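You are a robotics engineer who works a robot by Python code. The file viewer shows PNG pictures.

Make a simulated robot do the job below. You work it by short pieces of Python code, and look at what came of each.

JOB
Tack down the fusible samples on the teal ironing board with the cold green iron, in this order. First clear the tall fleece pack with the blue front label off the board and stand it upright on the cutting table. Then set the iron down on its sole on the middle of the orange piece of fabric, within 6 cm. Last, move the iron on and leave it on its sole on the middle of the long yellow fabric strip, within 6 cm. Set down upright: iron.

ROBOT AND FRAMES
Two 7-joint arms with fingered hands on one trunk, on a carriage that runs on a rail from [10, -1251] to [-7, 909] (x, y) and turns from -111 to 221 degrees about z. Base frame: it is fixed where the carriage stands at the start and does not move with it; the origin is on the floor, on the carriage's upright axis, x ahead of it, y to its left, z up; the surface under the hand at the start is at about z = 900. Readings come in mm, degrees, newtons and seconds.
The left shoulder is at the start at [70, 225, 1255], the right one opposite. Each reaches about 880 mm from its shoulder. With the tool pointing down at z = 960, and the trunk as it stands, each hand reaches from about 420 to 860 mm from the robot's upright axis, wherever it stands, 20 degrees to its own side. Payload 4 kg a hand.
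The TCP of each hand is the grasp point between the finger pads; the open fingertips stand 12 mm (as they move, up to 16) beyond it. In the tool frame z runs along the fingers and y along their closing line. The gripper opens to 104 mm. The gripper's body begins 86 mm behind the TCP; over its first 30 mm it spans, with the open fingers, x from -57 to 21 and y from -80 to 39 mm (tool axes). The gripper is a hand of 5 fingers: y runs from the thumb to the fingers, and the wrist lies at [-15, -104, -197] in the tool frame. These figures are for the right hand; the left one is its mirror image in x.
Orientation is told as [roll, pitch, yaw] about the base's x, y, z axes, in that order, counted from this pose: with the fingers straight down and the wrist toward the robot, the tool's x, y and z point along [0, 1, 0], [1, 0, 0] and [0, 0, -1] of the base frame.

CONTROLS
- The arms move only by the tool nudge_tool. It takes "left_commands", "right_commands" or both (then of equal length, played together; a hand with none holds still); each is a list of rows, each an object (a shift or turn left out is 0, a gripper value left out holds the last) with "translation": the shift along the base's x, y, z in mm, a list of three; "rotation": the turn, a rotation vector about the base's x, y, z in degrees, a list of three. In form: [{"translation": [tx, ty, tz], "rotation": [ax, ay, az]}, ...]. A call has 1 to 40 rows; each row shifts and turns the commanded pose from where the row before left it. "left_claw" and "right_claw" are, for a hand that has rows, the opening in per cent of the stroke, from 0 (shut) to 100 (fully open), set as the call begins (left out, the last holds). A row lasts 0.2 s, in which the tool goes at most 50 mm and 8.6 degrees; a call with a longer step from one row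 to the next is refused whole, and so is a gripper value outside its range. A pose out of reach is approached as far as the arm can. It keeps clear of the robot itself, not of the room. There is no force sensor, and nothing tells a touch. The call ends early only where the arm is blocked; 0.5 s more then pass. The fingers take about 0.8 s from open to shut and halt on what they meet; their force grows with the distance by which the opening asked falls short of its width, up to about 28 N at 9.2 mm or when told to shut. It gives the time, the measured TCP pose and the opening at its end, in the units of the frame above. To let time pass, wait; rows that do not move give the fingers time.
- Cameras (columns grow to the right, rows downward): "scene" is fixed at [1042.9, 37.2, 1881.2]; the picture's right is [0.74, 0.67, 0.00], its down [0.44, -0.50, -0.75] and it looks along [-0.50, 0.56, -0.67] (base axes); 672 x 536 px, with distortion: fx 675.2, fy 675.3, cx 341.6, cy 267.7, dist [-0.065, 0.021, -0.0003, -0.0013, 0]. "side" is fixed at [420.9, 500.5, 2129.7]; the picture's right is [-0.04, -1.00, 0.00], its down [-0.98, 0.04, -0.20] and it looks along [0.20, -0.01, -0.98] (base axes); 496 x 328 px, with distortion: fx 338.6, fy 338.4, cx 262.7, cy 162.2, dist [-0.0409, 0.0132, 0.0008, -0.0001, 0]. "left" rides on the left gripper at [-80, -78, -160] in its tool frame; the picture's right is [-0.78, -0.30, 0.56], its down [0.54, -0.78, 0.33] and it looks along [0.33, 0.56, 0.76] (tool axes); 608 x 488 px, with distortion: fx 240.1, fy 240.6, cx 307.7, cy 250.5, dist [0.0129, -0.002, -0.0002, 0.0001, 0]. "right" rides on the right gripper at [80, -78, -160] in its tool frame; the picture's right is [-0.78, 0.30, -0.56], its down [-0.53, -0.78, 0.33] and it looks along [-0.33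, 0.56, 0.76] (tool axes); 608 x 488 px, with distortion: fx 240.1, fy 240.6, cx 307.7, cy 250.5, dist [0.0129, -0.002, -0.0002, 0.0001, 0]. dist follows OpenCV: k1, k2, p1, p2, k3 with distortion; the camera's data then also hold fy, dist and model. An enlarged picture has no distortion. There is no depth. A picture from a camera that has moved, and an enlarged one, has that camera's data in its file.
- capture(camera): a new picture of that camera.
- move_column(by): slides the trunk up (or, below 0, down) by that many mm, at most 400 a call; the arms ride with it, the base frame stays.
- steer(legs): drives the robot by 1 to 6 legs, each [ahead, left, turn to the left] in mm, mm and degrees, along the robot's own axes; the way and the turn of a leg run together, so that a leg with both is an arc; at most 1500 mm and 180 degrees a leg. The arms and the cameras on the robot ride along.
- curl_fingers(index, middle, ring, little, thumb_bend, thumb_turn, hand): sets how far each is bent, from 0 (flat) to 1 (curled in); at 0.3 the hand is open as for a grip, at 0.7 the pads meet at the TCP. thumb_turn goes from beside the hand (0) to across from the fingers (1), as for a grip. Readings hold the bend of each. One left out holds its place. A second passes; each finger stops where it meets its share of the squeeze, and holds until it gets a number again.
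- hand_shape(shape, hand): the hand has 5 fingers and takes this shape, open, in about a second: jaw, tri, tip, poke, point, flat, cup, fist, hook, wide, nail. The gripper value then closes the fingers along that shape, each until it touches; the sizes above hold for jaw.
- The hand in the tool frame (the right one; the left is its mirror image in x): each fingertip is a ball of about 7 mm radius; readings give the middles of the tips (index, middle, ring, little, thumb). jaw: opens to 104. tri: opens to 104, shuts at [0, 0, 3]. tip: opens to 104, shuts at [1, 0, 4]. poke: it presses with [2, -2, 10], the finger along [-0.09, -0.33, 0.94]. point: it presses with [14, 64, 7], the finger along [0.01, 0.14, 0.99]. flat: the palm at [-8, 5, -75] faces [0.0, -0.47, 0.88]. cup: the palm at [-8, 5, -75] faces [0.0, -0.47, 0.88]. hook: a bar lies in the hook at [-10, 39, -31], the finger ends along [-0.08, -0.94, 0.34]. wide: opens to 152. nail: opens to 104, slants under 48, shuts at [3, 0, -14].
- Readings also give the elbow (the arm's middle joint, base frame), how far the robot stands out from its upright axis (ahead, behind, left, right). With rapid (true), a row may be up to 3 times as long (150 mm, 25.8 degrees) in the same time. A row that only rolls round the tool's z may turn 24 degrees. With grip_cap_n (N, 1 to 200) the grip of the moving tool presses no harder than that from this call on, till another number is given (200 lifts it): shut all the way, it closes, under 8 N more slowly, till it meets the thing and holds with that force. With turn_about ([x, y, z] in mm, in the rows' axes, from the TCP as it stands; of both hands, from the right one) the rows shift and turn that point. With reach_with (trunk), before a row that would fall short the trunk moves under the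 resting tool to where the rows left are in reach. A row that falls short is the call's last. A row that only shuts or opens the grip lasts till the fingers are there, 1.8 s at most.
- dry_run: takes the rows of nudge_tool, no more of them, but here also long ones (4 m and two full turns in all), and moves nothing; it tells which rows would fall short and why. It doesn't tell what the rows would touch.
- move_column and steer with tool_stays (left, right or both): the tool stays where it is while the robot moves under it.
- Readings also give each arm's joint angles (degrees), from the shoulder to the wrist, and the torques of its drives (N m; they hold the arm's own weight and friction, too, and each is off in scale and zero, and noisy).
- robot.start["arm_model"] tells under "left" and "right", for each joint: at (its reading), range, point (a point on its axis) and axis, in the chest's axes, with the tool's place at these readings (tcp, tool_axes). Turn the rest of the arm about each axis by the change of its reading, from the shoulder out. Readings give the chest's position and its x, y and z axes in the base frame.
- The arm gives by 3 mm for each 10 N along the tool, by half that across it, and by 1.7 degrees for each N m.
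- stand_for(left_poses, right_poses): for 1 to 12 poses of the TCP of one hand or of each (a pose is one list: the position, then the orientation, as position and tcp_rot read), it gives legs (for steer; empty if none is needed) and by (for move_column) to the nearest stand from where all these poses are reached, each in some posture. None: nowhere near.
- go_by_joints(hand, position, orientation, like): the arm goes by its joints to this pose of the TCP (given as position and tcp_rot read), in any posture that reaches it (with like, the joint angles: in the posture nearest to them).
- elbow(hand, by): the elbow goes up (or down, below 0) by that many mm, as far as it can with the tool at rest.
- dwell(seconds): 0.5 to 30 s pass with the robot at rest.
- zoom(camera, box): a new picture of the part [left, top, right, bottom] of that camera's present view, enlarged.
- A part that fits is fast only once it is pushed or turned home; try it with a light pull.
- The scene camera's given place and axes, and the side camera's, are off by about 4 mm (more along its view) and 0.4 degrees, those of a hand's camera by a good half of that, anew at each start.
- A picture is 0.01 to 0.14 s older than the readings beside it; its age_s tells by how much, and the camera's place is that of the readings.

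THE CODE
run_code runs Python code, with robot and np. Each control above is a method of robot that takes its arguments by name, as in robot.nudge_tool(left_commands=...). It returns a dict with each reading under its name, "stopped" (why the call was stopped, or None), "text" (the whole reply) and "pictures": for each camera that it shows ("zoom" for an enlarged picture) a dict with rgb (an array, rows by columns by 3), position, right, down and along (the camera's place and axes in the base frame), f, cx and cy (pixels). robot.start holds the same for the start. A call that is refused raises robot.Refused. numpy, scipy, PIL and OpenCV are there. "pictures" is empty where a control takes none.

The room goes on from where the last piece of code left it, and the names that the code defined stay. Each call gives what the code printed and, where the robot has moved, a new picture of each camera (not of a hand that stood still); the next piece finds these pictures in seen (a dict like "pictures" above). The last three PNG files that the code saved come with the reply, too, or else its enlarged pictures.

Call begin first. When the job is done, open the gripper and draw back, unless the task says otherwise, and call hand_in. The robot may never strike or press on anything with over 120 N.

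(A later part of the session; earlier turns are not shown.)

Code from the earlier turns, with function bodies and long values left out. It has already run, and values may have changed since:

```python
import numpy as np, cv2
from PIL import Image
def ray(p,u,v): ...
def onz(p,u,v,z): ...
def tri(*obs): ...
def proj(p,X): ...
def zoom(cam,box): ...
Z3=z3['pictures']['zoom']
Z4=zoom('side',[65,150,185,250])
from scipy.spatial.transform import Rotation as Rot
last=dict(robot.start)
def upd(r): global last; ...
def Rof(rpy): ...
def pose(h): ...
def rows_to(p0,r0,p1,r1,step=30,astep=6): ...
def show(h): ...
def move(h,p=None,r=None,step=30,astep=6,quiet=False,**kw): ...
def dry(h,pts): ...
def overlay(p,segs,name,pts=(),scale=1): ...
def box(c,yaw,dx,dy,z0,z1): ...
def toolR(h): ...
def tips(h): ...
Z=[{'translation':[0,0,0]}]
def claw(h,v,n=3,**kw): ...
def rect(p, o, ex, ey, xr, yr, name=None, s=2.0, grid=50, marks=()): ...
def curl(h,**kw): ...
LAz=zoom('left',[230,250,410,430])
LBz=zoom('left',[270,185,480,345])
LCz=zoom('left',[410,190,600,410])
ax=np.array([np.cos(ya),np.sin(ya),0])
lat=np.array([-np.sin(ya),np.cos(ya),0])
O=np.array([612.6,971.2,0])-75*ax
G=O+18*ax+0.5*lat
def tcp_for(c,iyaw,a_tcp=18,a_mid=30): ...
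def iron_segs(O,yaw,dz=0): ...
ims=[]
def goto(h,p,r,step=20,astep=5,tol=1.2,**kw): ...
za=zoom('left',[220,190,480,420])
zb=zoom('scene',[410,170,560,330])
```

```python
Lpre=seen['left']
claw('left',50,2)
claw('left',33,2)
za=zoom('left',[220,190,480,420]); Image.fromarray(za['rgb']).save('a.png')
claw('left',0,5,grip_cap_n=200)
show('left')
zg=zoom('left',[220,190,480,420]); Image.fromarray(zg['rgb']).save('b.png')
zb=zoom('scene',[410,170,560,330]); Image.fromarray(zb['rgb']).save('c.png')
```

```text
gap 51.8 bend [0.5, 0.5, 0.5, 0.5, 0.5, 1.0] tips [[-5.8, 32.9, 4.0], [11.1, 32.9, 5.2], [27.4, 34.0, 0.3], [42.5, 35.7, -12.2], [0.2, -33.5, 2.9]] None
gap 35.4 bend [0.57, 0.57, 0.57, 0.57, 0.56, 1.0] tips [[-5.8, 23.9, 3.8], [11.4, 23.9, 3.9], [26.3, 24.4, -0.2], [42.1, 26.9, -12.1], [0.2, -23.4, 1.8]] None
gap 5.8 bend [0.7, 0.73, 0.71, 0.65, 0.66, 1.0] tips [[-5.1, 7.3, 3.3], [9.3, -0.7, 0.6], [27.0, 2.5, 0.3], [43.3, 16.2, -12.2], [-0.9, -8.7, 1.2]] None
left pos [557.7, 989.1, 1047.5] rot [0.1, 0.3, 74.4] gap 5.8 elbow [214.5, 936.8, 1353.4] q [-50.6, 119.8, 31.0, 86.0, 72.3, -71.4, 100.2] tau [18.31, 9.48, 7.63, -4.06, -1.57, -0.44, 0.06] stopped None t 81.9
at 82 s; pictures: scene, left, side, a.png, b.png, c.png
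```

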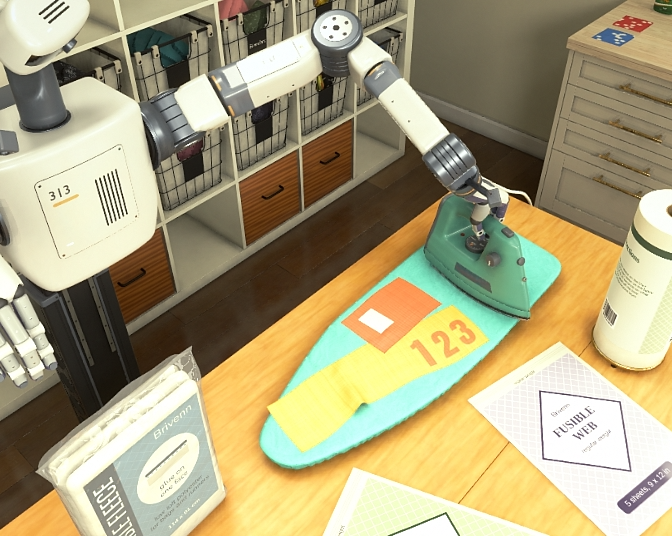

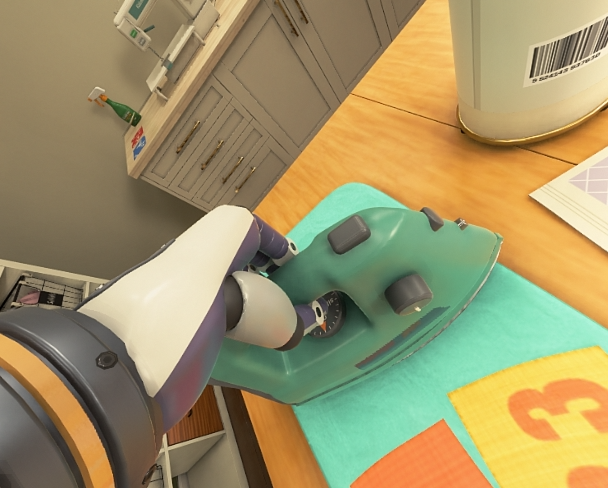

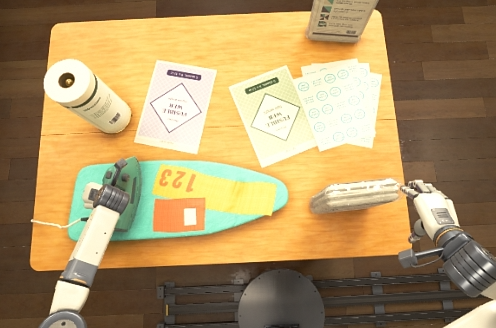

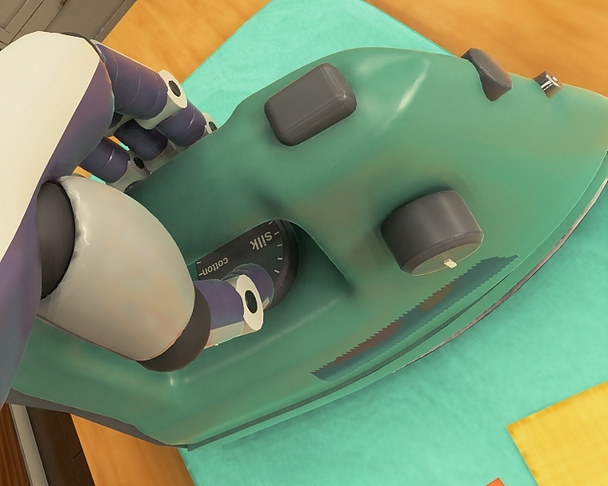

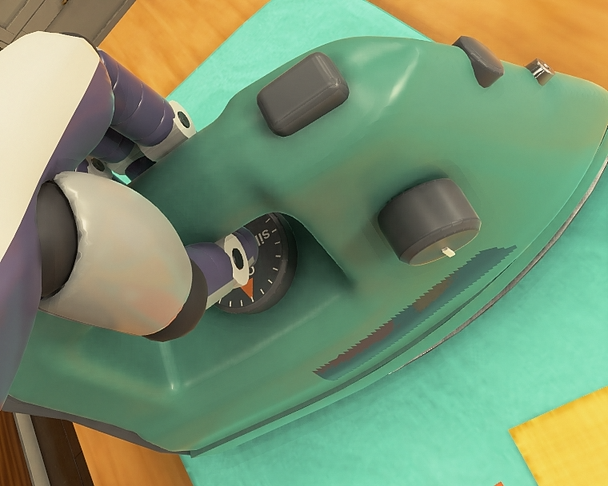

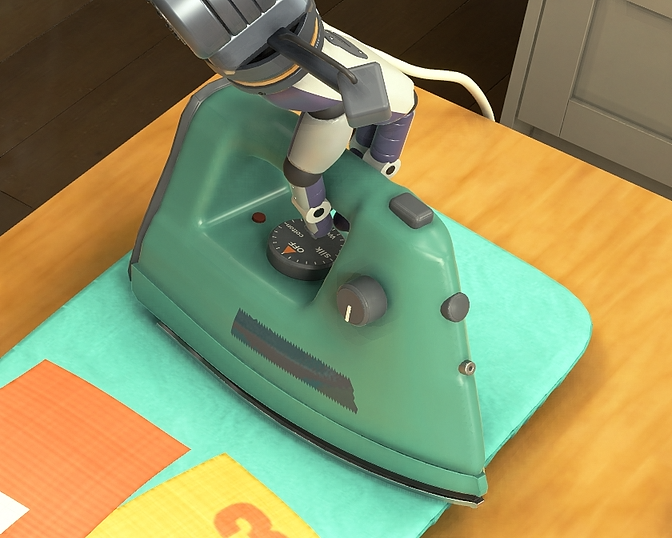

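```python
r=upd(robot.nudge_tool(left_commands=[{'translation':[0,0,5]}]*4));show('left');print(r['left_fingertips'])
r=upd(robot.nudge_tool(left_commands=[{'translation':[0,0,10]}]*5+Z));show('left');print(r['left_fingertips'])
zg2=zoom('left',[220,190,520,420]); Image.fromarray(zg2['rgb']).save('b.png')
zb2=zoom('scene',[410,140,570,330]); Image.fromarray(zb2['rgb']).save('c.png')
zs2=zoom('side',[40,140,180,260]); Image.fromarray(zs2['rgb']).save('a.png')
```

```text
left pos [558.2, 988.5, 1070.7] rot [-0.2, 0.4, 74.5] gap 6.2 elbow [212.7, 936.6, 1364.0] q [-47.8, 119.6, 31.3, 86.2, 73.4, -73.5, 98.3] tau [18.54, 11.31, 8.63, -4.67, -2.07, -0.11, 0.18] stopped None t 83.8
[[-4.0, 7.2, 2.9], [10.4, -2.7, -0.6], [26.8, 2.6, -0.6], [43.6, 15.6, -12.8], [-0.7, -9.1, 1.5]]
left pos [557.9, 989.1, 1120.4] rot [-0.2, 0.5, 74.5] gap 5.5 elbow [202.4, 935.9, 1376.3] q [-42.3, 120.1, 32.1, 85.3, 76.0, -78.2, 93.9] tau [18.99, 12.58, 8.97, -4.57, -2.1, -0.02, 0.16] stopped None t 85.4
[[-3.9, 8.6, 4.5], [10.0, -2.5, -1.9], [28.3, 2.0, -1.1], [42.5, 15.3, -12.3], [1.4, -9.1, 0.9]]
at 85 s; pictures: scene, left, side, b.png, c.png, a.png
```

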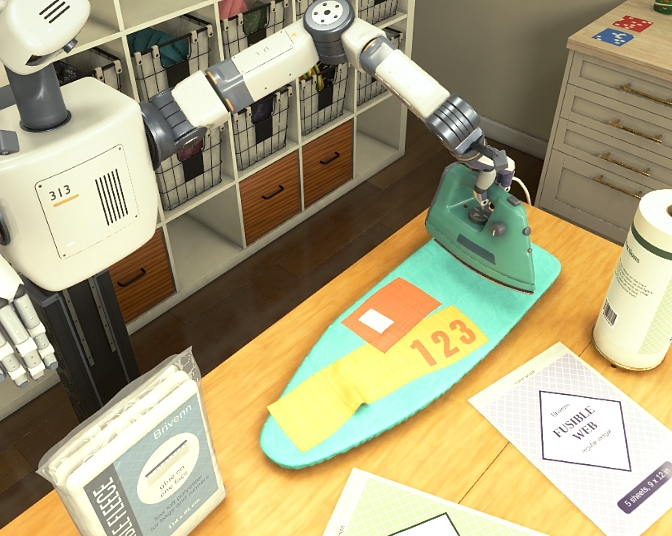

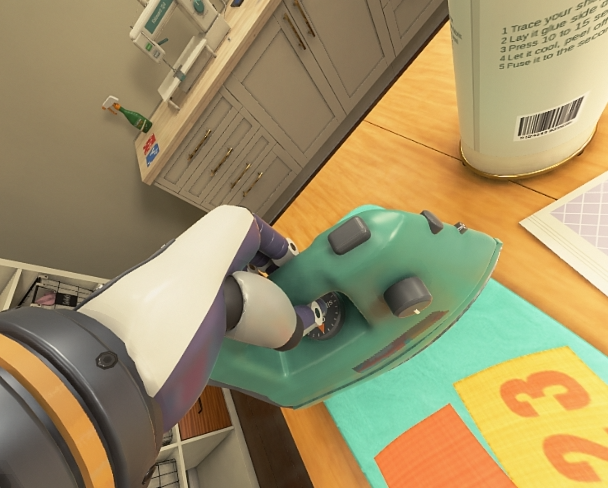

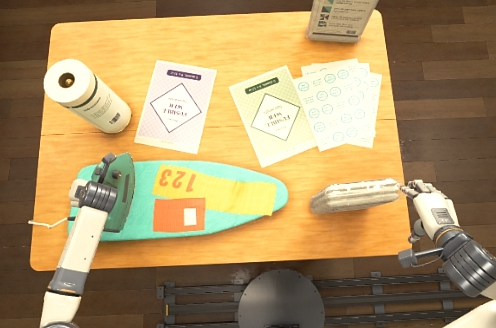

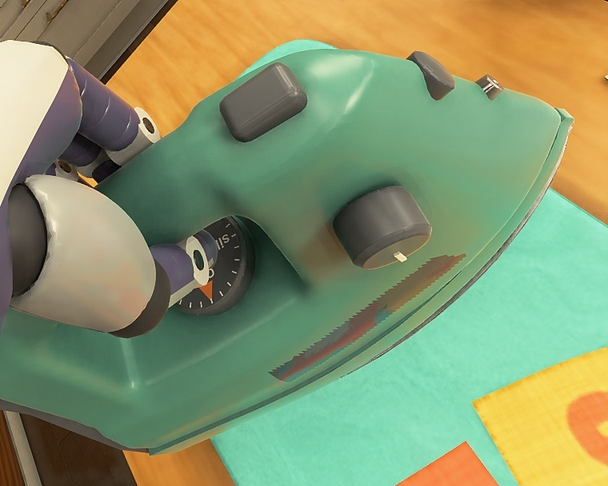

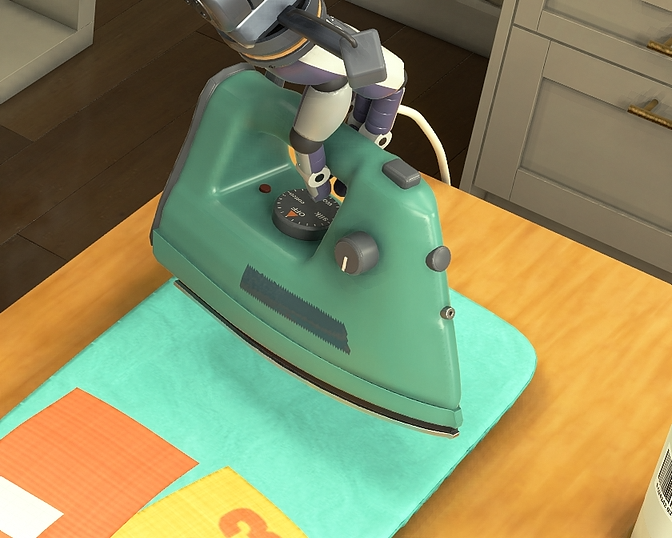

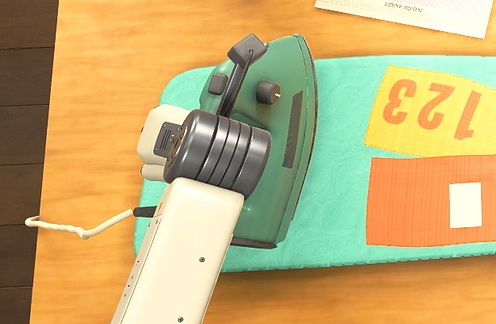

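```python
from scipy.optimize import least_squares
# features at the start pose
obs0={'button':[(LBz,317,132),(LCz,313,76),(LAz,228,131)],
      'knob':[(LBz,409,234),(LAz,311,127)],
      'dial':[(LBz,265,284),(LAz,303,231)],
      'nozzle':[(LBz,466,117),(LAz,274,78)]}
ref_scene={'button':(403,227),'knob':(341,328),'dial':(290,267),'nozzle':(455,381),'led':(264,236),'tip':(466,509),'cap':(444,322)}
ref_side={'button':(200,79),'knob':(264,93),'nozzle':(251,35),'tip':(287,22)}
M={k:tri(*v)[0] for k,v in obs0.items()}
for k in M: print(k,M[k],proj(Z3,M[k])[0]-ref_scene[k], proj(Z4,M[k])[0]-ref_side[k] if k in ref_side else '')
# camera shifts so that scene/side agree with the hand cameras
def camshift(p,ref):
    f=lambda d: np.concatenate([proj(p,M[k]-d[0]*p['right']-d[1]*p['down'])[0]-ref[k] for k in M if k in ref])
    d=least_squares(f,[0,0]).x; return d[0]*p['right']+d[1]*p['down']
dS=camshift(Z3,ref_scene);dD=camshift(Z4,ref_side);print(dS,dD)
def fixc(p,d): q=dict(p);q['position']=p['position']+d;return q
M['led']=tri((LBz,202,307),(fixc(Z3,dS),264,236),(fixc(Z4,dD),199,201))[0]
M['tip']=tri((fixc(Z3,dS),466,509),(fixc(Z4,dD),290,24))[0]
M['heelR']=tri((LBz,212,441),(fixc(Z4,dD),256,262),(LCz,487,424))[0]
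print(M)
for k in M: print(k,(M[k]-O)@ax,(M[k]-O)@lat,M[k][2])
C0=O+30*ax+[0,0,927]
def fit(obs):
    def f(x):
        R=Rot.from_rotvec(x[:3]/100).as_matrix()
        return np.concatenate([(proj(p,R@(M[k]-C0)+C0+x[3:])[0]-[u,v])/p['f']*np.linalg.norm(p['position']-C0) for p,k,u,v in obs])
    s=least_squares(f,np.zeros(6))
    R=Rot.from_rotvec(s.x[:3]/100)
    print('sole centre',(C0+s.x[3:]).round(1),'rpy',R.as_euler('xyz',degrees=True).round(1),'res',np.abs(s.fun).max().round(1))
    return R,C0+s.x[3:]
sb=fixc(zb2,dS);ss=fixc(zs2,dD)
Ri,Ci=fit([(zg2,'button',263,97),(zg2,'knob',400,257),(zg2,'dial',206,290),(zg2,'nozzle',491,85),(zg2,'heelR',150,453),
 (sb,'button',403,171),(sb,'knob',345,264),(sb,'dial',292,214),(sb,'nozzle',450,313),(sb,'led',265,188),(sb,'tip',457,436),
 (ss,'button',216,83),(ss,'knob',277,94),(ss,'heelR',278,246)])
```

```text
button [ 613.   971.  1091.7] [-11.58776022   2.6147419 ] [ 1.43861108 -1.5511351 ]
knob [ 605.5  928.  1036.6] [-13.03751214   1.0812449 ] [ 3.33067342 -0.95704437]
dial [ 539.3  976.6 1016.8] [-12.69084689   1.84724725] 
nozzle [ 670.8  951.2 1023.2] [-16.01951446  -6.01214836] [ 1.52078446 -1.99142159]
[-6.07728041 -5.36123078  0.06650213] [ 1.40023829 -2.16671576  0.301867  ]
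{'button': array([ 613. ,  971. , 1091.7]), 'knob': array([ 605.5,  928. , 1036.6]), 'dial': array([ 539.3,  976.6, 1016.8]), 'nozzle': array([ 670.8,  951.2, 1023.2]), 'led': array([ 502. , 1003.3, 1006.9]), 'tip': array([701.6, 944.1, 934.4]), 'heelR': array([436.4, 964.4, 952.1])}
button 75.4390489908421 -0.08506458511342989 1091.7
knob 79.77888202631608 -43.51795361202723 1036.6
dial 2.9480168224091416 -14.510744990391618 1016.8
nozzle 136.43445779992894 -3.6121177761446774 1023.2
led -40.158106129571046 1.174986234156392 1006.9
tip 168.00919558366527 -2.1678415254578667 934.4
heelR -92.8805894895636 -53.933177846633924 952.1
sole centre [ 565.6  980.4 1000.2] rpy [-1.4  1.3  2. ] res 3.7
at 85 s; pictures: none, as the robot has not moved
```

```python
def hand_for(Ri,Ci,target,dyaw):
    # hand pose that puts the sole centre at target, level, turned dyaw from the start
    p,r=pose('left');Rh=Rof(r)
    D=Rof([0,0,dyaw])*Ri.inv()
    return np.array(target)+D.apply(p-Ci),(D*Rh).as_euler('xyz',degrees=True)
pO,rO=hand_for(Ri,Ci,[492,792,929],-13)
print(pO,rO)
move('left',pO+[0,0,75],rO,step=10,astep=2)
print(last['left_fingertips'])
move('left',pO+[0,0,35],rO,step=8,astep=2)
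zg3=zoom('left',[220,190,520,420]); Image.fromarray(zg3['rgb']).save('b.png')
zb3=zoom('scene',[320,170,500,380]); Image.fromarray(zb3['rgb']).save('c.png')
zs3=zoom('side',[100,150,240,270]); Image.fromarray(zs3['rgb']).save('a.png')
```

```text
[ 483.39739019  800.22803255 1049.21236519] [-1.06576523 -1.21727794 59.46805971]
left pos [483.6, 797.5, 1126.3] rot [-0.7, -1.4, 59.4] gap 5.4 elbow [189.6, 925.7, 1402.5] q [-34.6, 122.2, 35.7, 121.7, 74.2, -86.9, 113.7] tau [15.52, 9.05, 8.58, -3.99, -2.16, -0.62, 0.25] stopped None t 91.0
[[-10.2, 6.5, 3.5], [10.5, -3.6, -1.7], [27.7, 3.6, -0.7], [42.5, 16.1, -11.7], [-1.2, -9.5, 2.2]]
left pos [483.9, 802.8, 1083.0] rot [-1.3, -1.1, 59.4] gap 5.9 elbow [197.9, 933.5, 1387.1] q [-40.3, 120.9, 34.6, 122.7, 68.4, -84.0, 117.6] tau [16.23, 7.95, 8.56, -2.96, -1.95, -0.65, 0.13] stopped None t 93.1
at 93 s; pictures: scene, left, side, b.png, c.png, a.png
```

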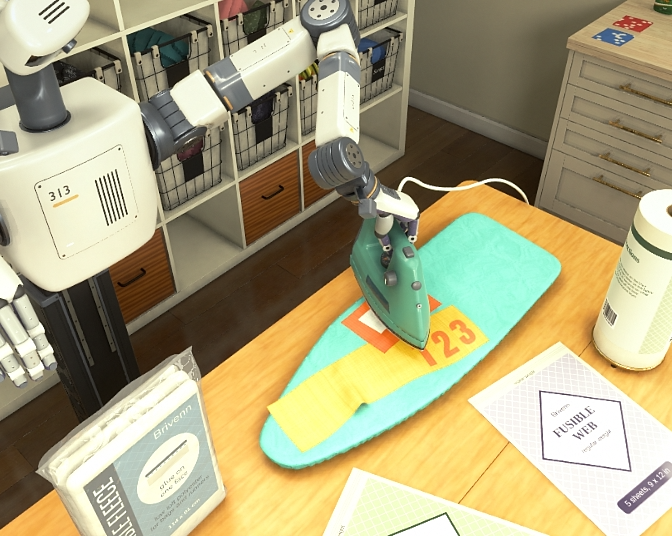

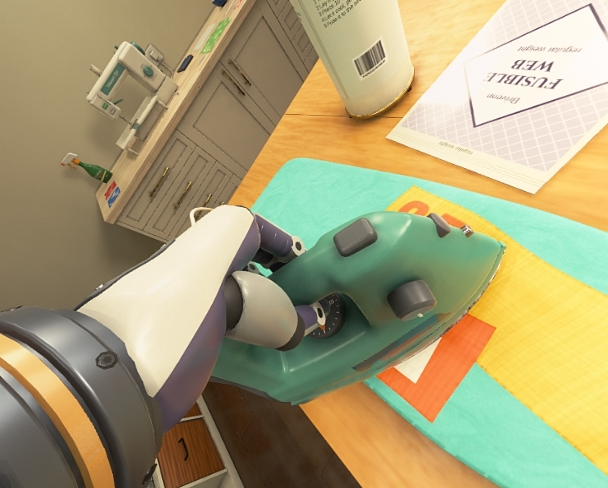

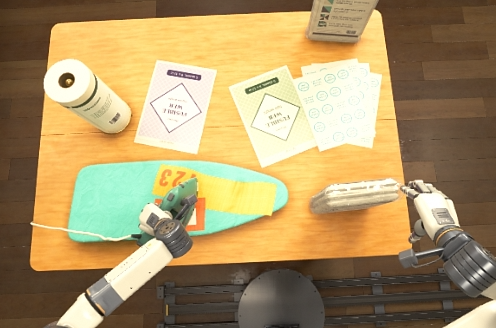

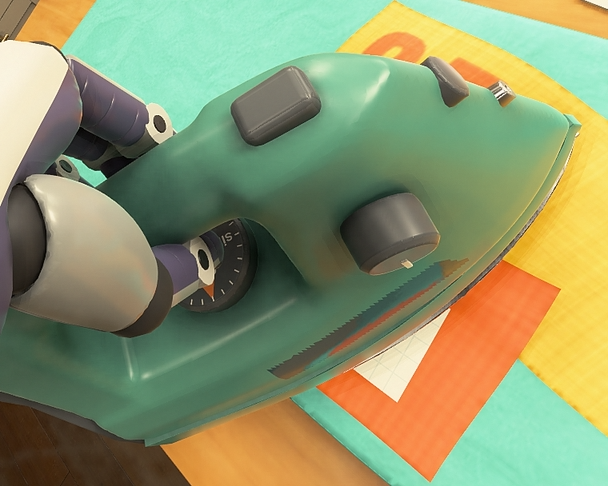

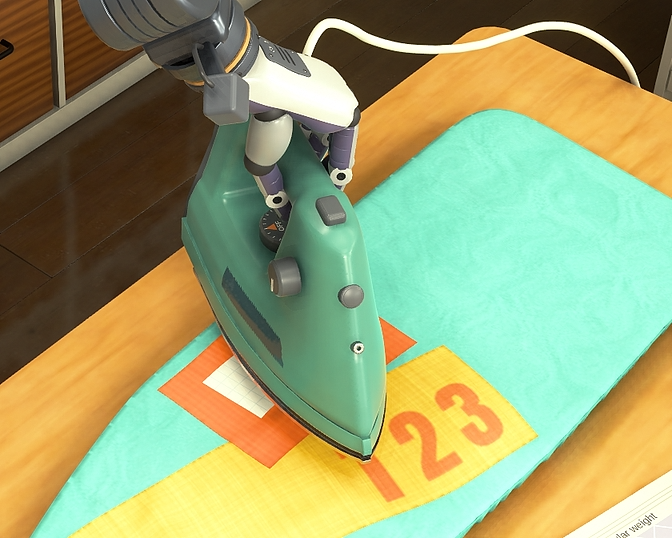

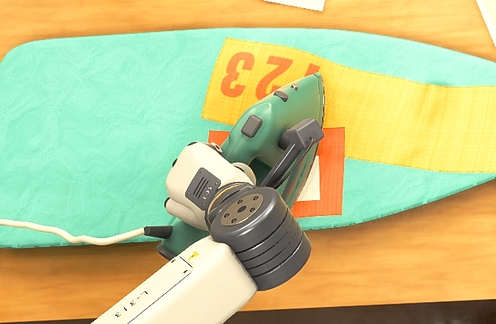

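```python
def fit(obs,x0=None):
    if x0 is None:
        p,r=pose('left'); x0=np.r_[0,0,np.radians(r[2]-74.4)*100,p+[8,-8,-120]-C0]
    def f(x):
        R=Rot.from_rotvec(x[:3]/100).as_matrix()
        return np.concatenate([(proj(p,R@(M[k]-C0)+C0+x[3:])[0]-[u,v])/p['f']*np.linalg.norm(p['position']-C0-x[3:]) for p,k,u,v in obs])
    s=least_squares(f,x0)
    R=Rot.from_rotvec(s.x[:3]/100)
    print('sole centre',(C0+s.x[3:]).round(1),'rpy',R.as_euler('xyz',degrees=True).round(1),'res',np.abs(s.fun).max().round(1))
    return R,C0+s.x[3:]
sb=fixc(zb3,dS);ss=fixc(zs3,dD)
Ri,Ci=fit([(zg3,'button',275,103),(zg3,'knob',408,264),(zg3,'dial',209,290),(zg3,'nozzle',503,91),(zg3,'heelR',146,446),
 (sb,'button',331,207),(sb,'knob',273,284),(sb,'dial',273,227),(sb,'nozzle',359,348),(sb,'tip',368,460),
 (ss,'button',251,125),(ss,'nozzle',296,87),(ss,'tip',320,74)])
print(hand_for(Ri,Ci,[492,792,929],Ri.as_euler('xyz',degrees=True)[2]))
```

```text
sole centre [493.9 795.7 963.3] rpy [  1.6   0.4 -14.8] res 3.9
(array([ 482.13575562,  802.64047853, 1048.41346821]), array([-2.12037755,  0.36970326, 59.41080186]))
at 93 s; pictures: none, as the robot has not moved
```

```python
pO,rO=hand_for(Ri,Ci,[492,792,929],Ri.as_euler('xyz',degrees=True)[2])
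move('left',pO+[0,0,12],rO,step=6,astep=1)
for i in range(4):
    r=upd(robot.nudge_tool(left_commands=[{'translation':[0,0,-2]}]*2+Z));show('left')
```

```text
left pos [483.4, 801.8, 1061.2] rot [-2.1, 0.1, 59.7] gap 5.4 elbow [201.2, 935.0, 1377.0] q [-42.7, 120.0, 33.5, 122.9, 66.4, -81.6, 119.7] tau [16.12, 8.0, 8.8, -2.69, -1.85, -0.64, 0.07] stopped None t 94.3
left pos [482.1, 802.0, 1055.5] rot [-2.1, 0.1, 59.7] gap 5.4 elbow [202.7, 933.8, 1375.8] q [-43.2, 120.1, 33.3, 123.0, 65.9, -81.2, 120.2] tau [15.46, 7.68, 8.48, -2.72, -2.07, -0.64, 0.18] stopped None t 95.1
left pos [482.4, 802.5, 1052.4] rot [-2.1, 0.1, 59.7] gap 5.4 elbow [204.4, 935.9, 1375.3] q [-43.7, 120.1, 33.1, 123.0, 65.4, -80.9, 120.6] tau [15.72, 8.21, 8.44, -2.5, -2.02, -0.69, 0.13] stopped None t 95.9
left pos [483.3, 800.8, 1049.5] rot [-2.1, 0.1, 59.7] gap 5.5 elbow [206.7, 933.2, 1374.3] q [-44.2, 120.2, 32.9, 123.0, 64.8, -80.6, 121.1] tau [16.04, 7.78, 7.94, -2.43, -1.93, -0.71, 0.19] stopped None t 96.6
left pos [482.7, 801.0, 1049.0] rot [-2.1, 0.0, 59.7] gap 5.7 elbow [206.7, 933.2, 1374.3] q [-44.5, 120.3, 32.9, 122.9, 64.6, -80.4, 121.3] tau [13.17, 7.1, 5.58, -1.58, -0.78, -0.42, -0.03] stopped None t 97.6
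at 98 s; pictures: scene, left, side
```

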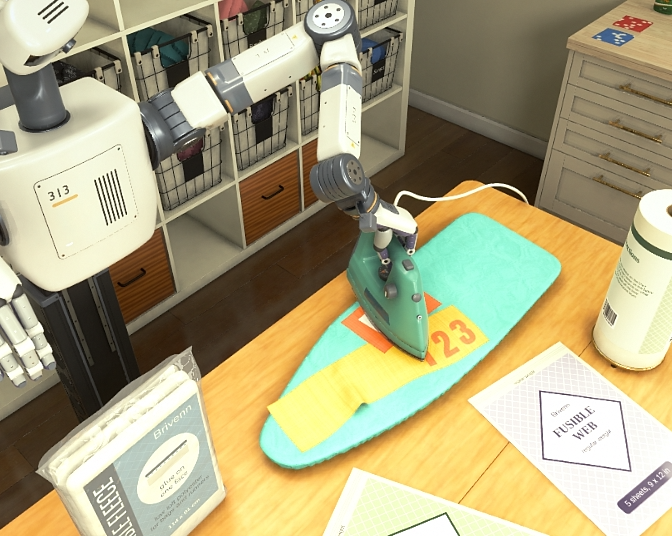

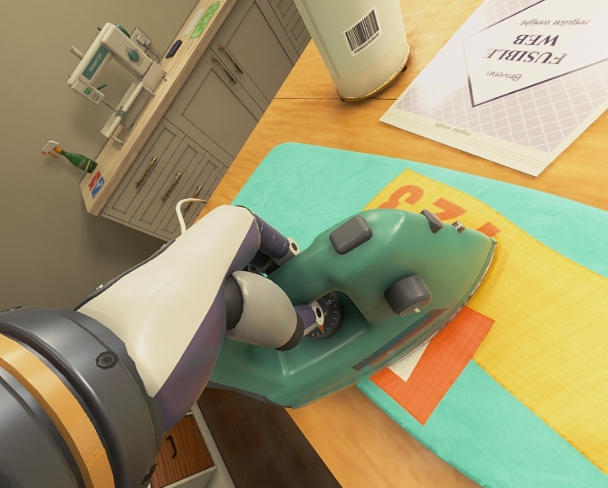

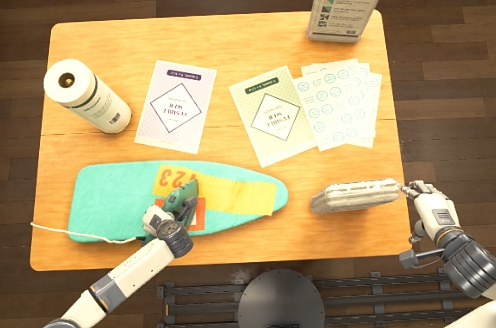

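```python
r=upd(robot.nudge_tool(left_commands=[{'translation':[0,0,-1]}]+Z));show('left')
claw('left',35,3)
claw('left',85,3)
show('left')
zg4=zoom('left',[220,190,520,420]); Image.fromarray(zg4['rgb']).save('b.png')
zb4=zoom('scene',[320,180,500,390]); Image.fromarray(zb4['rgb']).save('c.png')
```

```text
left pos [482.5, 800.9, 1048.9] rot [-2.1, 0.2, 59.6] gap 5.7 elbow [206.7, 933.2, 1374.3] q [-44.5, 120.3, 32.9, 122.9, 64.6, -80.3, 121.2] tau [11.24, 7.19, 5.07, -1.34, -0.59, -0.12, 0.07] stopped None t 98.1
gap 35.7 bend [0.56, 0.56, 0.56, 0.56, 0.56, 1.0] tips [[-5.8, 24.9, 4.6], [10.3, 24.7, 3.7], [27.1, 25.8, 0.2], [42.7, 27.2, -13.4], [-0.9, -25.7, 3.1]] None
gap 88.4 bend [0.36, 0.36, 0.36, 0.38, 0.36, 0.98] tips [[-6.0, 50.7, 4.7], [12.0, 51.9, 3.9], [26.7, 51.9, -0.6], [42.0, 49.4, -15.3], [0.1, -51.9, 3.2]] None
left pos [483.0, 803.2, 1044.4] rot [-2.3, 0.1, 59.7] gap 88.4 elbow [207.1, 932.3, 1374.2] q [-45.2, 120.4, 32.7, 122.6, 64.0, -79.7, 121.6] tau [11.46, 6.13, 4.5, -1.56, -0.8, -0.31, -0.01] stopped None t 101.8
at 102 s; pictures: scene, left, side, b.png, c.png
```

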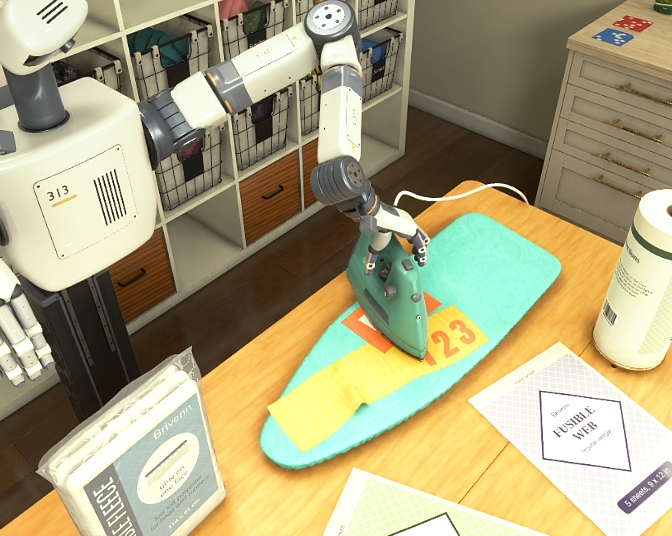

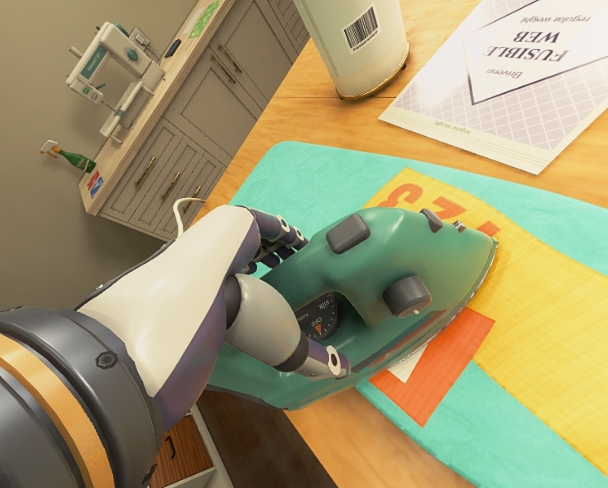

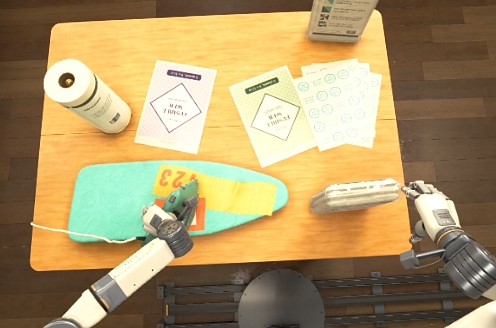

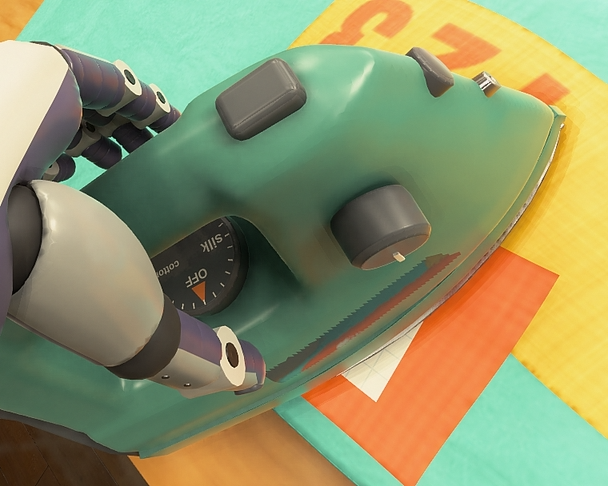

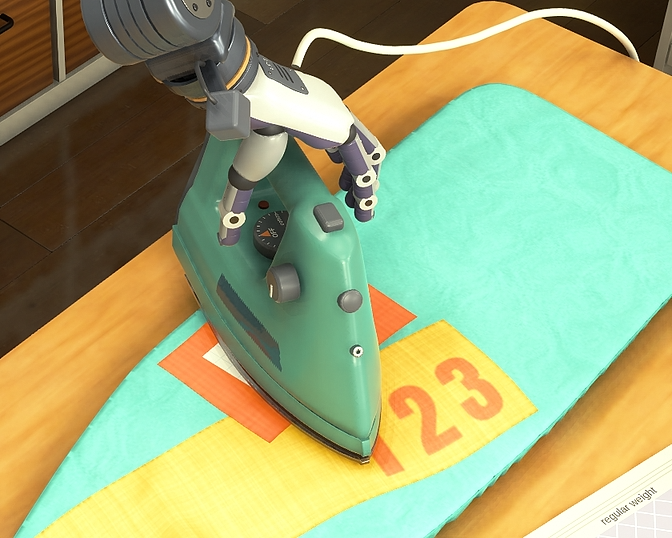

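```python
p,r=pose('left')
move('left',p+[0,0,70],r,step=12)
move('left',p+[0,0,170],[0,0,r[2]],step=25)
upd(robot.dwell(seconds=10))
zg5=zoom('left',[260,230,480,410]); Image.fromarray(zg5['rgb']).save('b.png')
zb5=zoom('scene',[320,190,490,380]); Image.fromarray(zb5['rgb']).save('c.png')
zs5=zoom('side',[110,155,230,265]); Image.fromarray(zs5['rgb']).save('a.png')
```

```text
left pos [483.0, 802.0, 1115.6] rot [-2.3, 0.1, 59.7] gap 88.4 elbow [184.2, 937.1, 1393.4] q [-35.3, 119.8, 35.0, 121.8, 72.7, -85.3, 113.7] tau [10.99, 7.28, 4.73, -2.91, -0.75, -0.2, -0.05] stopped None t 103.4
left pos [482.0, 803.7, 1212.5] rot [0.2, -0.3, 59.6] gap 88.4 elbow [171.9, 923.5, 1425.2] q [-26.5, 123.4, 40.3, 114.9, 84.3, -93.9, 102.3] tau [9.66, 8.04, 4.5, -3.16, -0.86, -0.05, 0.12] stopped None t 104.9
at 115 s; pictures: scene, left, side, b.png, c.png, a.png
```

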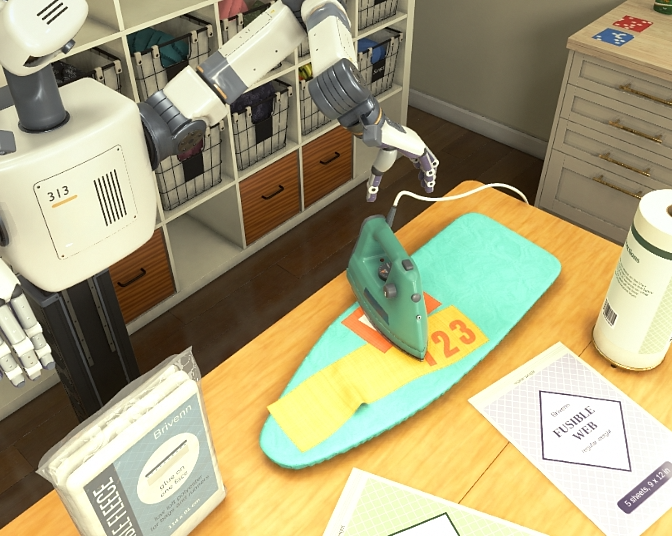

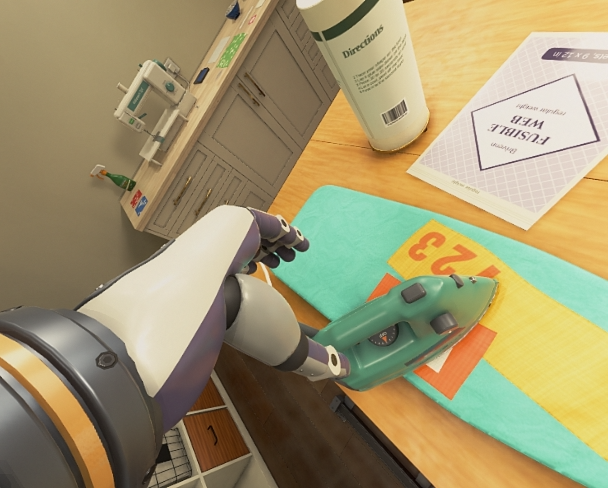

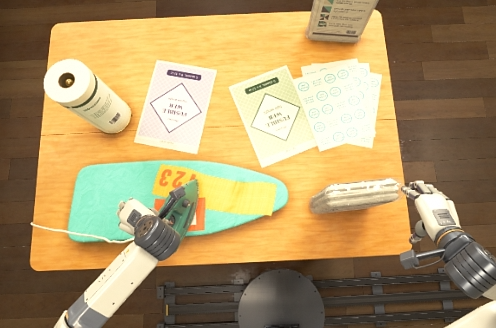

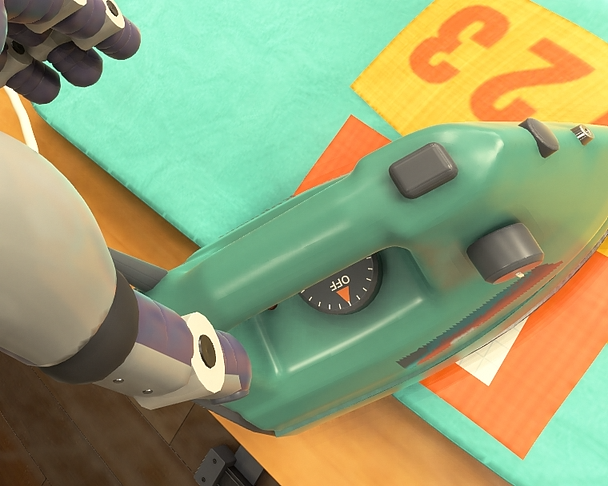

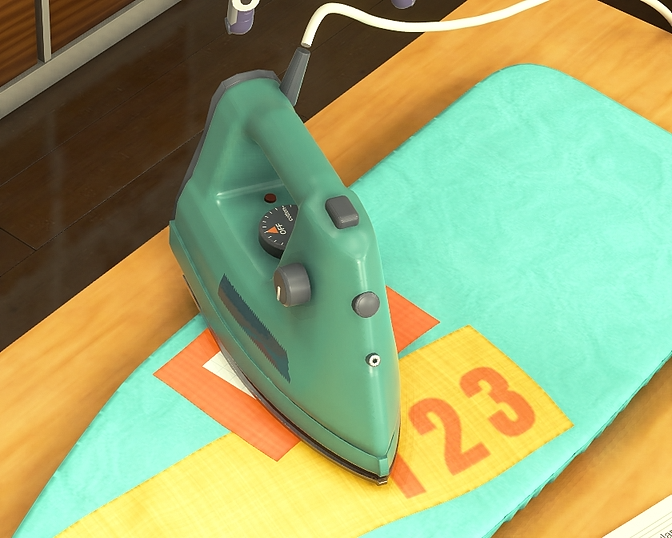

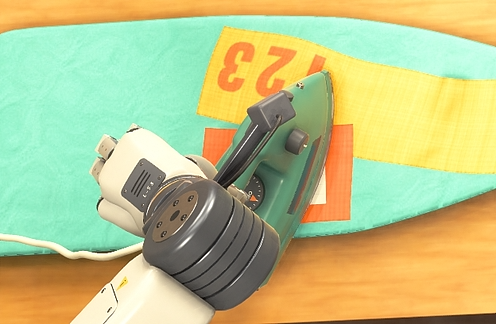

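```python
sb=fixc(zb5,dS);ss=fixc(zs5,dD)
Ri,Ci=fit([(zg5,'button',423,169),(zg5,'knob',520,274),(zg5,'dial',344,294),(zg5,'nozzle',584,134),(zg5,'heelR',279,436),
 (zg4,'button',260,95),(zg4,'knob',399,257),(zg4,'dial',200,291),(zg4,'nozzle',486,81),(zg4,'heelR',140,458),
 (sb,'button',342,210),(sb,'knob',279,293),(sb,'dial',272,233),(sb,'nozzle',375,360),(sb,'tip',385,483),(sb,'led',270,198),
 (ss,'knob',304,143),(ss,'nozzle',301,85),(ss,'tip',326,72),(ss,'dial',253,198)],x0=np.r_[0,0,-25,np.array([492,792,929])-C0])
print('dist',np.linalg.norm(Ci[:2]-[492,792]))
T=lambda X: Ri.apply(np.array(X)-C0)+Ci
Gh=T([G[0],G[1],1074]); print('handle pt',Gh)
```

```text
sole centre [490.9 795.1 928.3] rpy [  0.3   0.1 -12.1] res 3.1
dist 3.3151556533476
handle pt [ 480.70530422  800.37701724 1075.37780119]
at 115 s; pictures: none, as the robot has not moved
```

```python
iy=-15.6+Ri.as_euler('xyz',degrees=True)[2]
lat2=np.array([-np.sin(np.radians(iy)),np.cos(np.radians(iy)),0])
G2=Gh+1.0*lat2
move('left',[G2[0],G2[1],1120],[0,0,iy+90],step=20)
goto('left',[G2[0],G2[1],1075],[0,0,iy+90],step=10)
goto('left',[G2[0],G2[1],1051.5],[0,0,iy+90],step=6,tol=2)
claw('left',50,2)
claw('left',33,2)
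za=zoom('left',[220,190,480,420]); Image.fromarray(za['rgb']).save('a.png')
zb=zoom('scene',[320,190,490,380]); Image.fromarray(zb['rgb']).save('c.png')
```

```text
left pos [483.4, 801.3, 1119.9] rot [0.0, 0.2, 62.3] gap 88.4 elbow [192.2, 925.6, 1399.6] q [-35.7, 122.6, 35.9, 119.9, 76.4, -87.6, 114.4] tau [11.49, 6.29, 4.46, -2.2, -0.76, -0.26, 0.01] stopped None t 116.3
left pos [481.3, 802.4, 1075.1] rot [-0.1, 0.3, 62.4] gap 88.4 elbow [207.7, 928.9, 1390.8] q [-40.7, 122.7, 33.4, 121.2, 71.4, -83.8, 119.4] tau [11.73, 6.94, 5.05, -1.75, -0.75, -0.29, -0.01] stopped None t 117.8
left pos [482.2, 800.3, 1052.7] rot [-0.2, -0.2, 62.3] gap 88.4 elbow [213.7, 925.9, 1384.8] q [-44.0, 123.6, 32.4, 121.7, 68.3, -81.9, 122.8] tau [11.51, 6.01, 5.11, -1.24, -0.79, -0.27, 0.04] stopped None t 119.0
gap 51.4 bend [0.5, 0.5, 0.5, 0.5, 0.51, 1.0] tips [[-5.8, 33.2, 3.1], [11.1, 33.7, 4.0], [28.0, 33.3, 0.1], [41.7, 36.0, -12.3], [-0.4, -34.0, 2.7]] None
gap 34.9 bend [0.56, 0.56, 0.57, 0.57, 0.56, 1.0] tips [[-5.7, 24.1, 4.2], [11.3, 25.2, 3.6], [27.3, 24.9, 0.6], [42.1, 26.5, -12.8], [0.5, -25.4, 2.8]] None
at 122 s; pictures: scene, left, side, a.png, c.png
```

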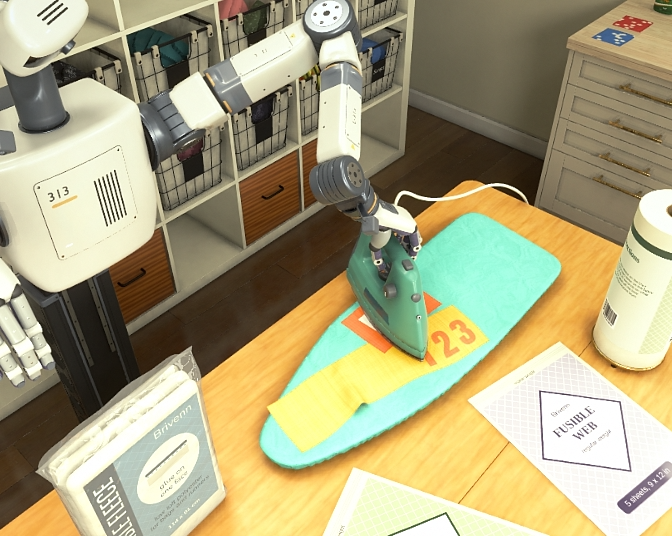

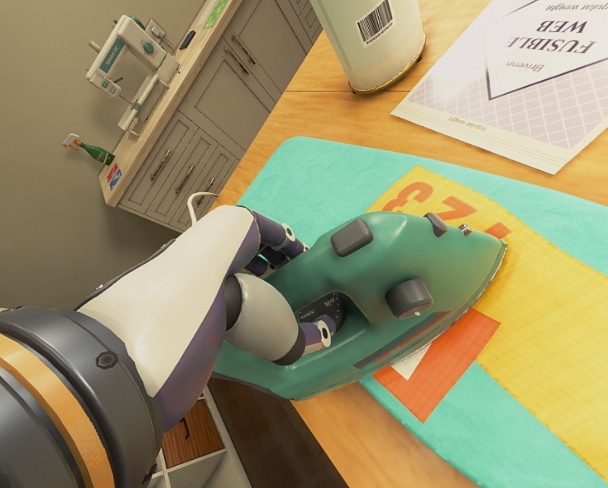

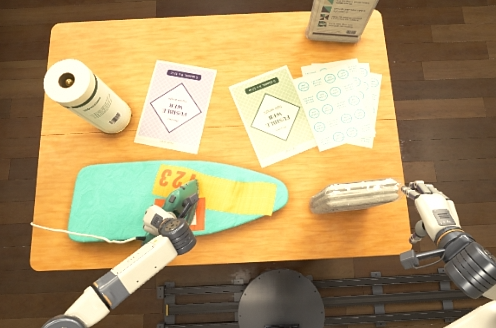

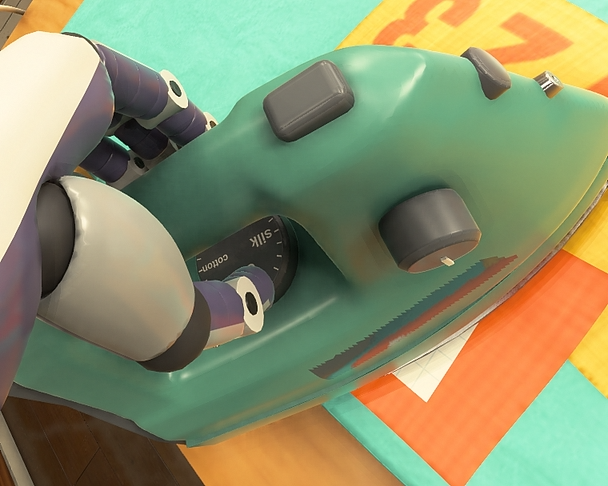

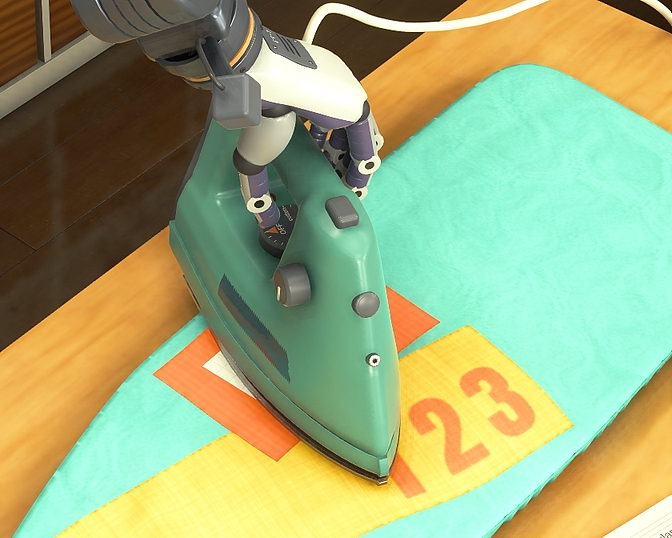

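```python
claw('left',0,5,grip_cap_n=200);show('left')
r=upd(robot.nudge_tool(left_commands=[{'translation':[0,0,5]}]*4));show('left');print(r['left_fingertips'])
r=upd(robot.nudge_tool(left_commands=[{'translation':[0,0,10]}]*4+Z));show('left');print(r['left_fingertips'])
zg6=zoom('left',[220,190,520,420]); Image.fromarray(zg6['rgb']).save('b.png')
zb6=zoom('scene',[320,170,500,380]); Image.fromarray(zb6['rgb']).save('c.png')
```

```text
gap 5.7 bend [0.7, 0.73, 0.7, 0.62, 0.67, 1.0] tips [[-11.3, 7.3, 3.4], [10.5, -0.5, 0.5], [26.9, 6.5, 0.3], [40.8, 20.1, -12.7], [-2.5, -8.0, 2.4]] None
left pos [481.0, 801.8, 1049.7] rot [-0.1, -0.1, 62.2] gap 5.7 elbow [216.9, 923.5, 1383.7] q [-44.1, 123.5, 32.3, 121.7, 68.2, -81.8, 122.7] tau [15.44, 6.6, 7.36, -2.49, -1.63, -0.53, 0.2] stopped None t 125.1
left pos [482.6, 801.2, 1073.7] rot [-0.2, 0.1, 62.0] gap 6.2 elbow [208.4, 926.8, 1388.3] q [-40.7, 123.0, 33.0, 121.5, 70.9, -83.3, 119.8] tau [16.22, 7.62, 7.77, -3.55, -1.89, -0.74, 0.13] stopped None t 126.5
[[-5.4, 8.9, 3.5], [10.8, 0.9, -0.6], [26.1, 5.9, 0.3], [42.7, 18.9, -13.2], [-0.2, -6.3, 1.4]]
left pos [481.9, 801.5, 1112.5] rot [-0.3, 0.1, 62.0] gap 5.3 elbow [194.1, 928.0, 1396.2] q [-36.8, 121.9, 36.2, 120.8, 74.8, -87.5, 115.3] tau [15.43, 9.36, 8.74, -3.79, -2.06, -0.62, 0.21] stopped None t 127.8
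[[-3.6, 8.4, 3.9], [10.8, 0.9, -0.6], [26.1, 4.6, -0.8], [41.4, 18.3, -11.7], [-0.2, -6.3, 1.4]]
at 128 s; pictures: scene, left, side, b.png, c.png
```

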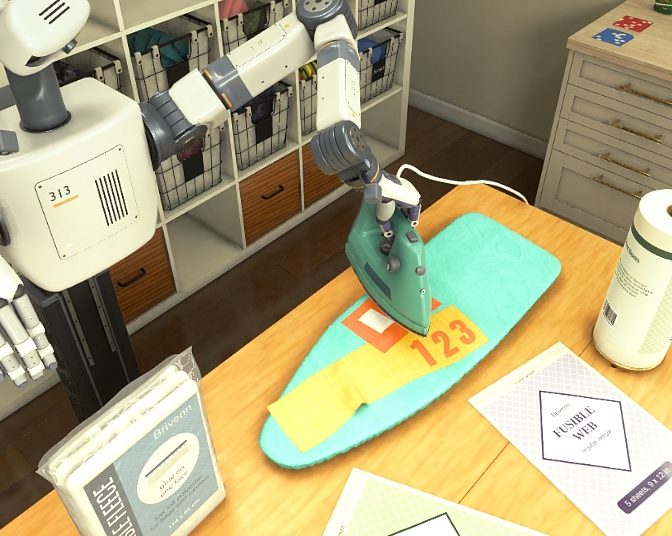

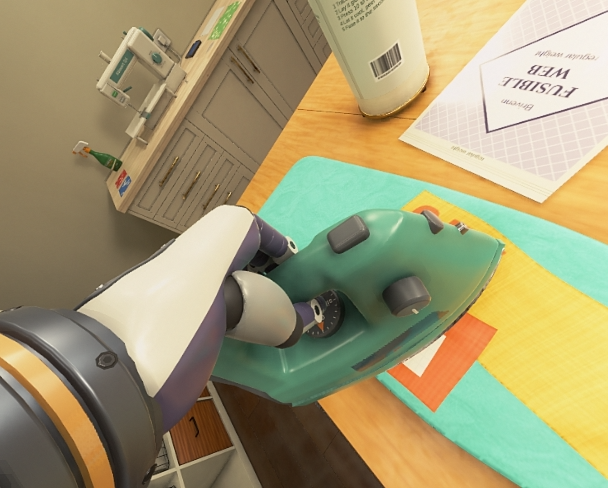

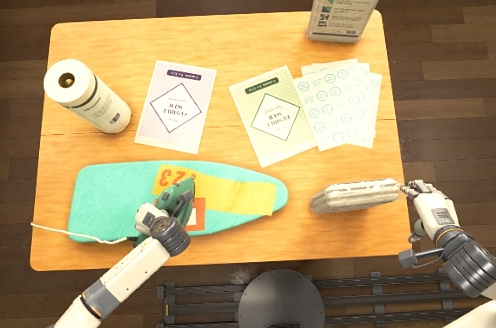

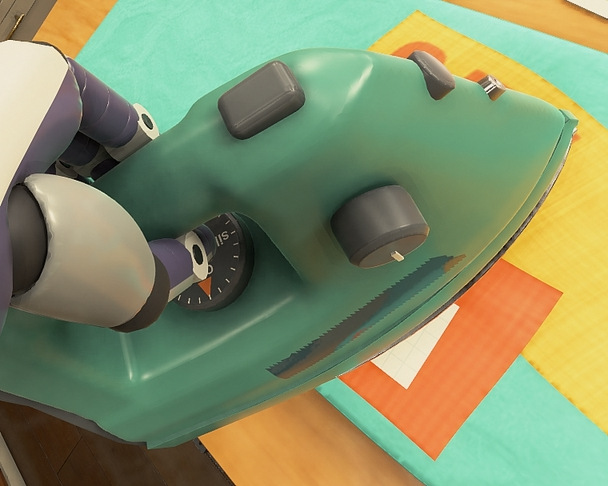

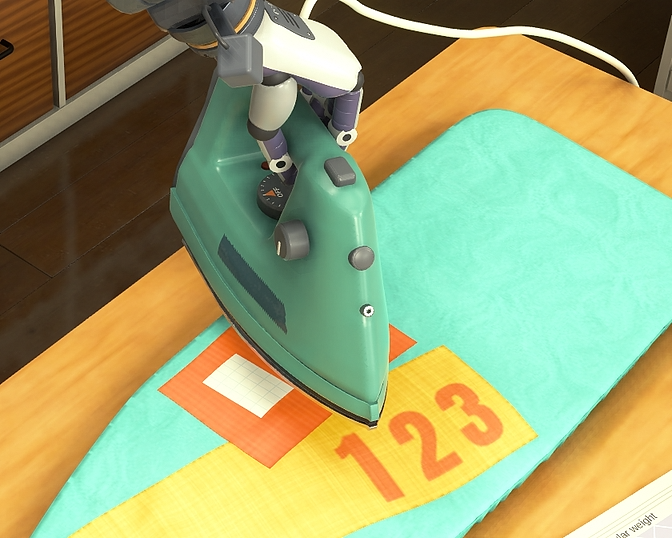

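```python
sb=fixc(zb6,dS)
Ri,Ci=fit([(zg6,'button',261,96),(zg6,'knob',397,256),(zg6,'dial',206,285),(zg6,'nozzle',493,86),(zg6,'heelR',147,448),
 (sb,'button',341,170),(sb,'knob',279,247),(sb,'dial',270,194),(sb,'nozzle',369,311),(sb,'tip',373,426),(sb,'led',265,166)])
pY,rY=hand_for(Ri,Ci,[569,666,929],-15)
print(pY,rY)
dry('left',[(pY+[0,0,60],rY),(pY-[0,0,8],rY),(pY+[0,0,200],rY)])
```

```text
sole centre [487.2 795.4 991.4] rpy [ -1.2   1.6 -11.5] res 3.7
[ 560.231339    670.80442568 1050.00147873] [-1.46389797 -1.49890942 58.5024954 ]
every row is in reach
left fingertips at the last pose, as now bent (base frame): [[567.0, 675.0, 1246.0], [550.0, 676.0, 1249.0], [538.0, 688.0, 1250.0], [532.0, 708.0, 1262.0], [555.0, 663.0, 1248.0]]
at 128 s; pictures: scene, side
```

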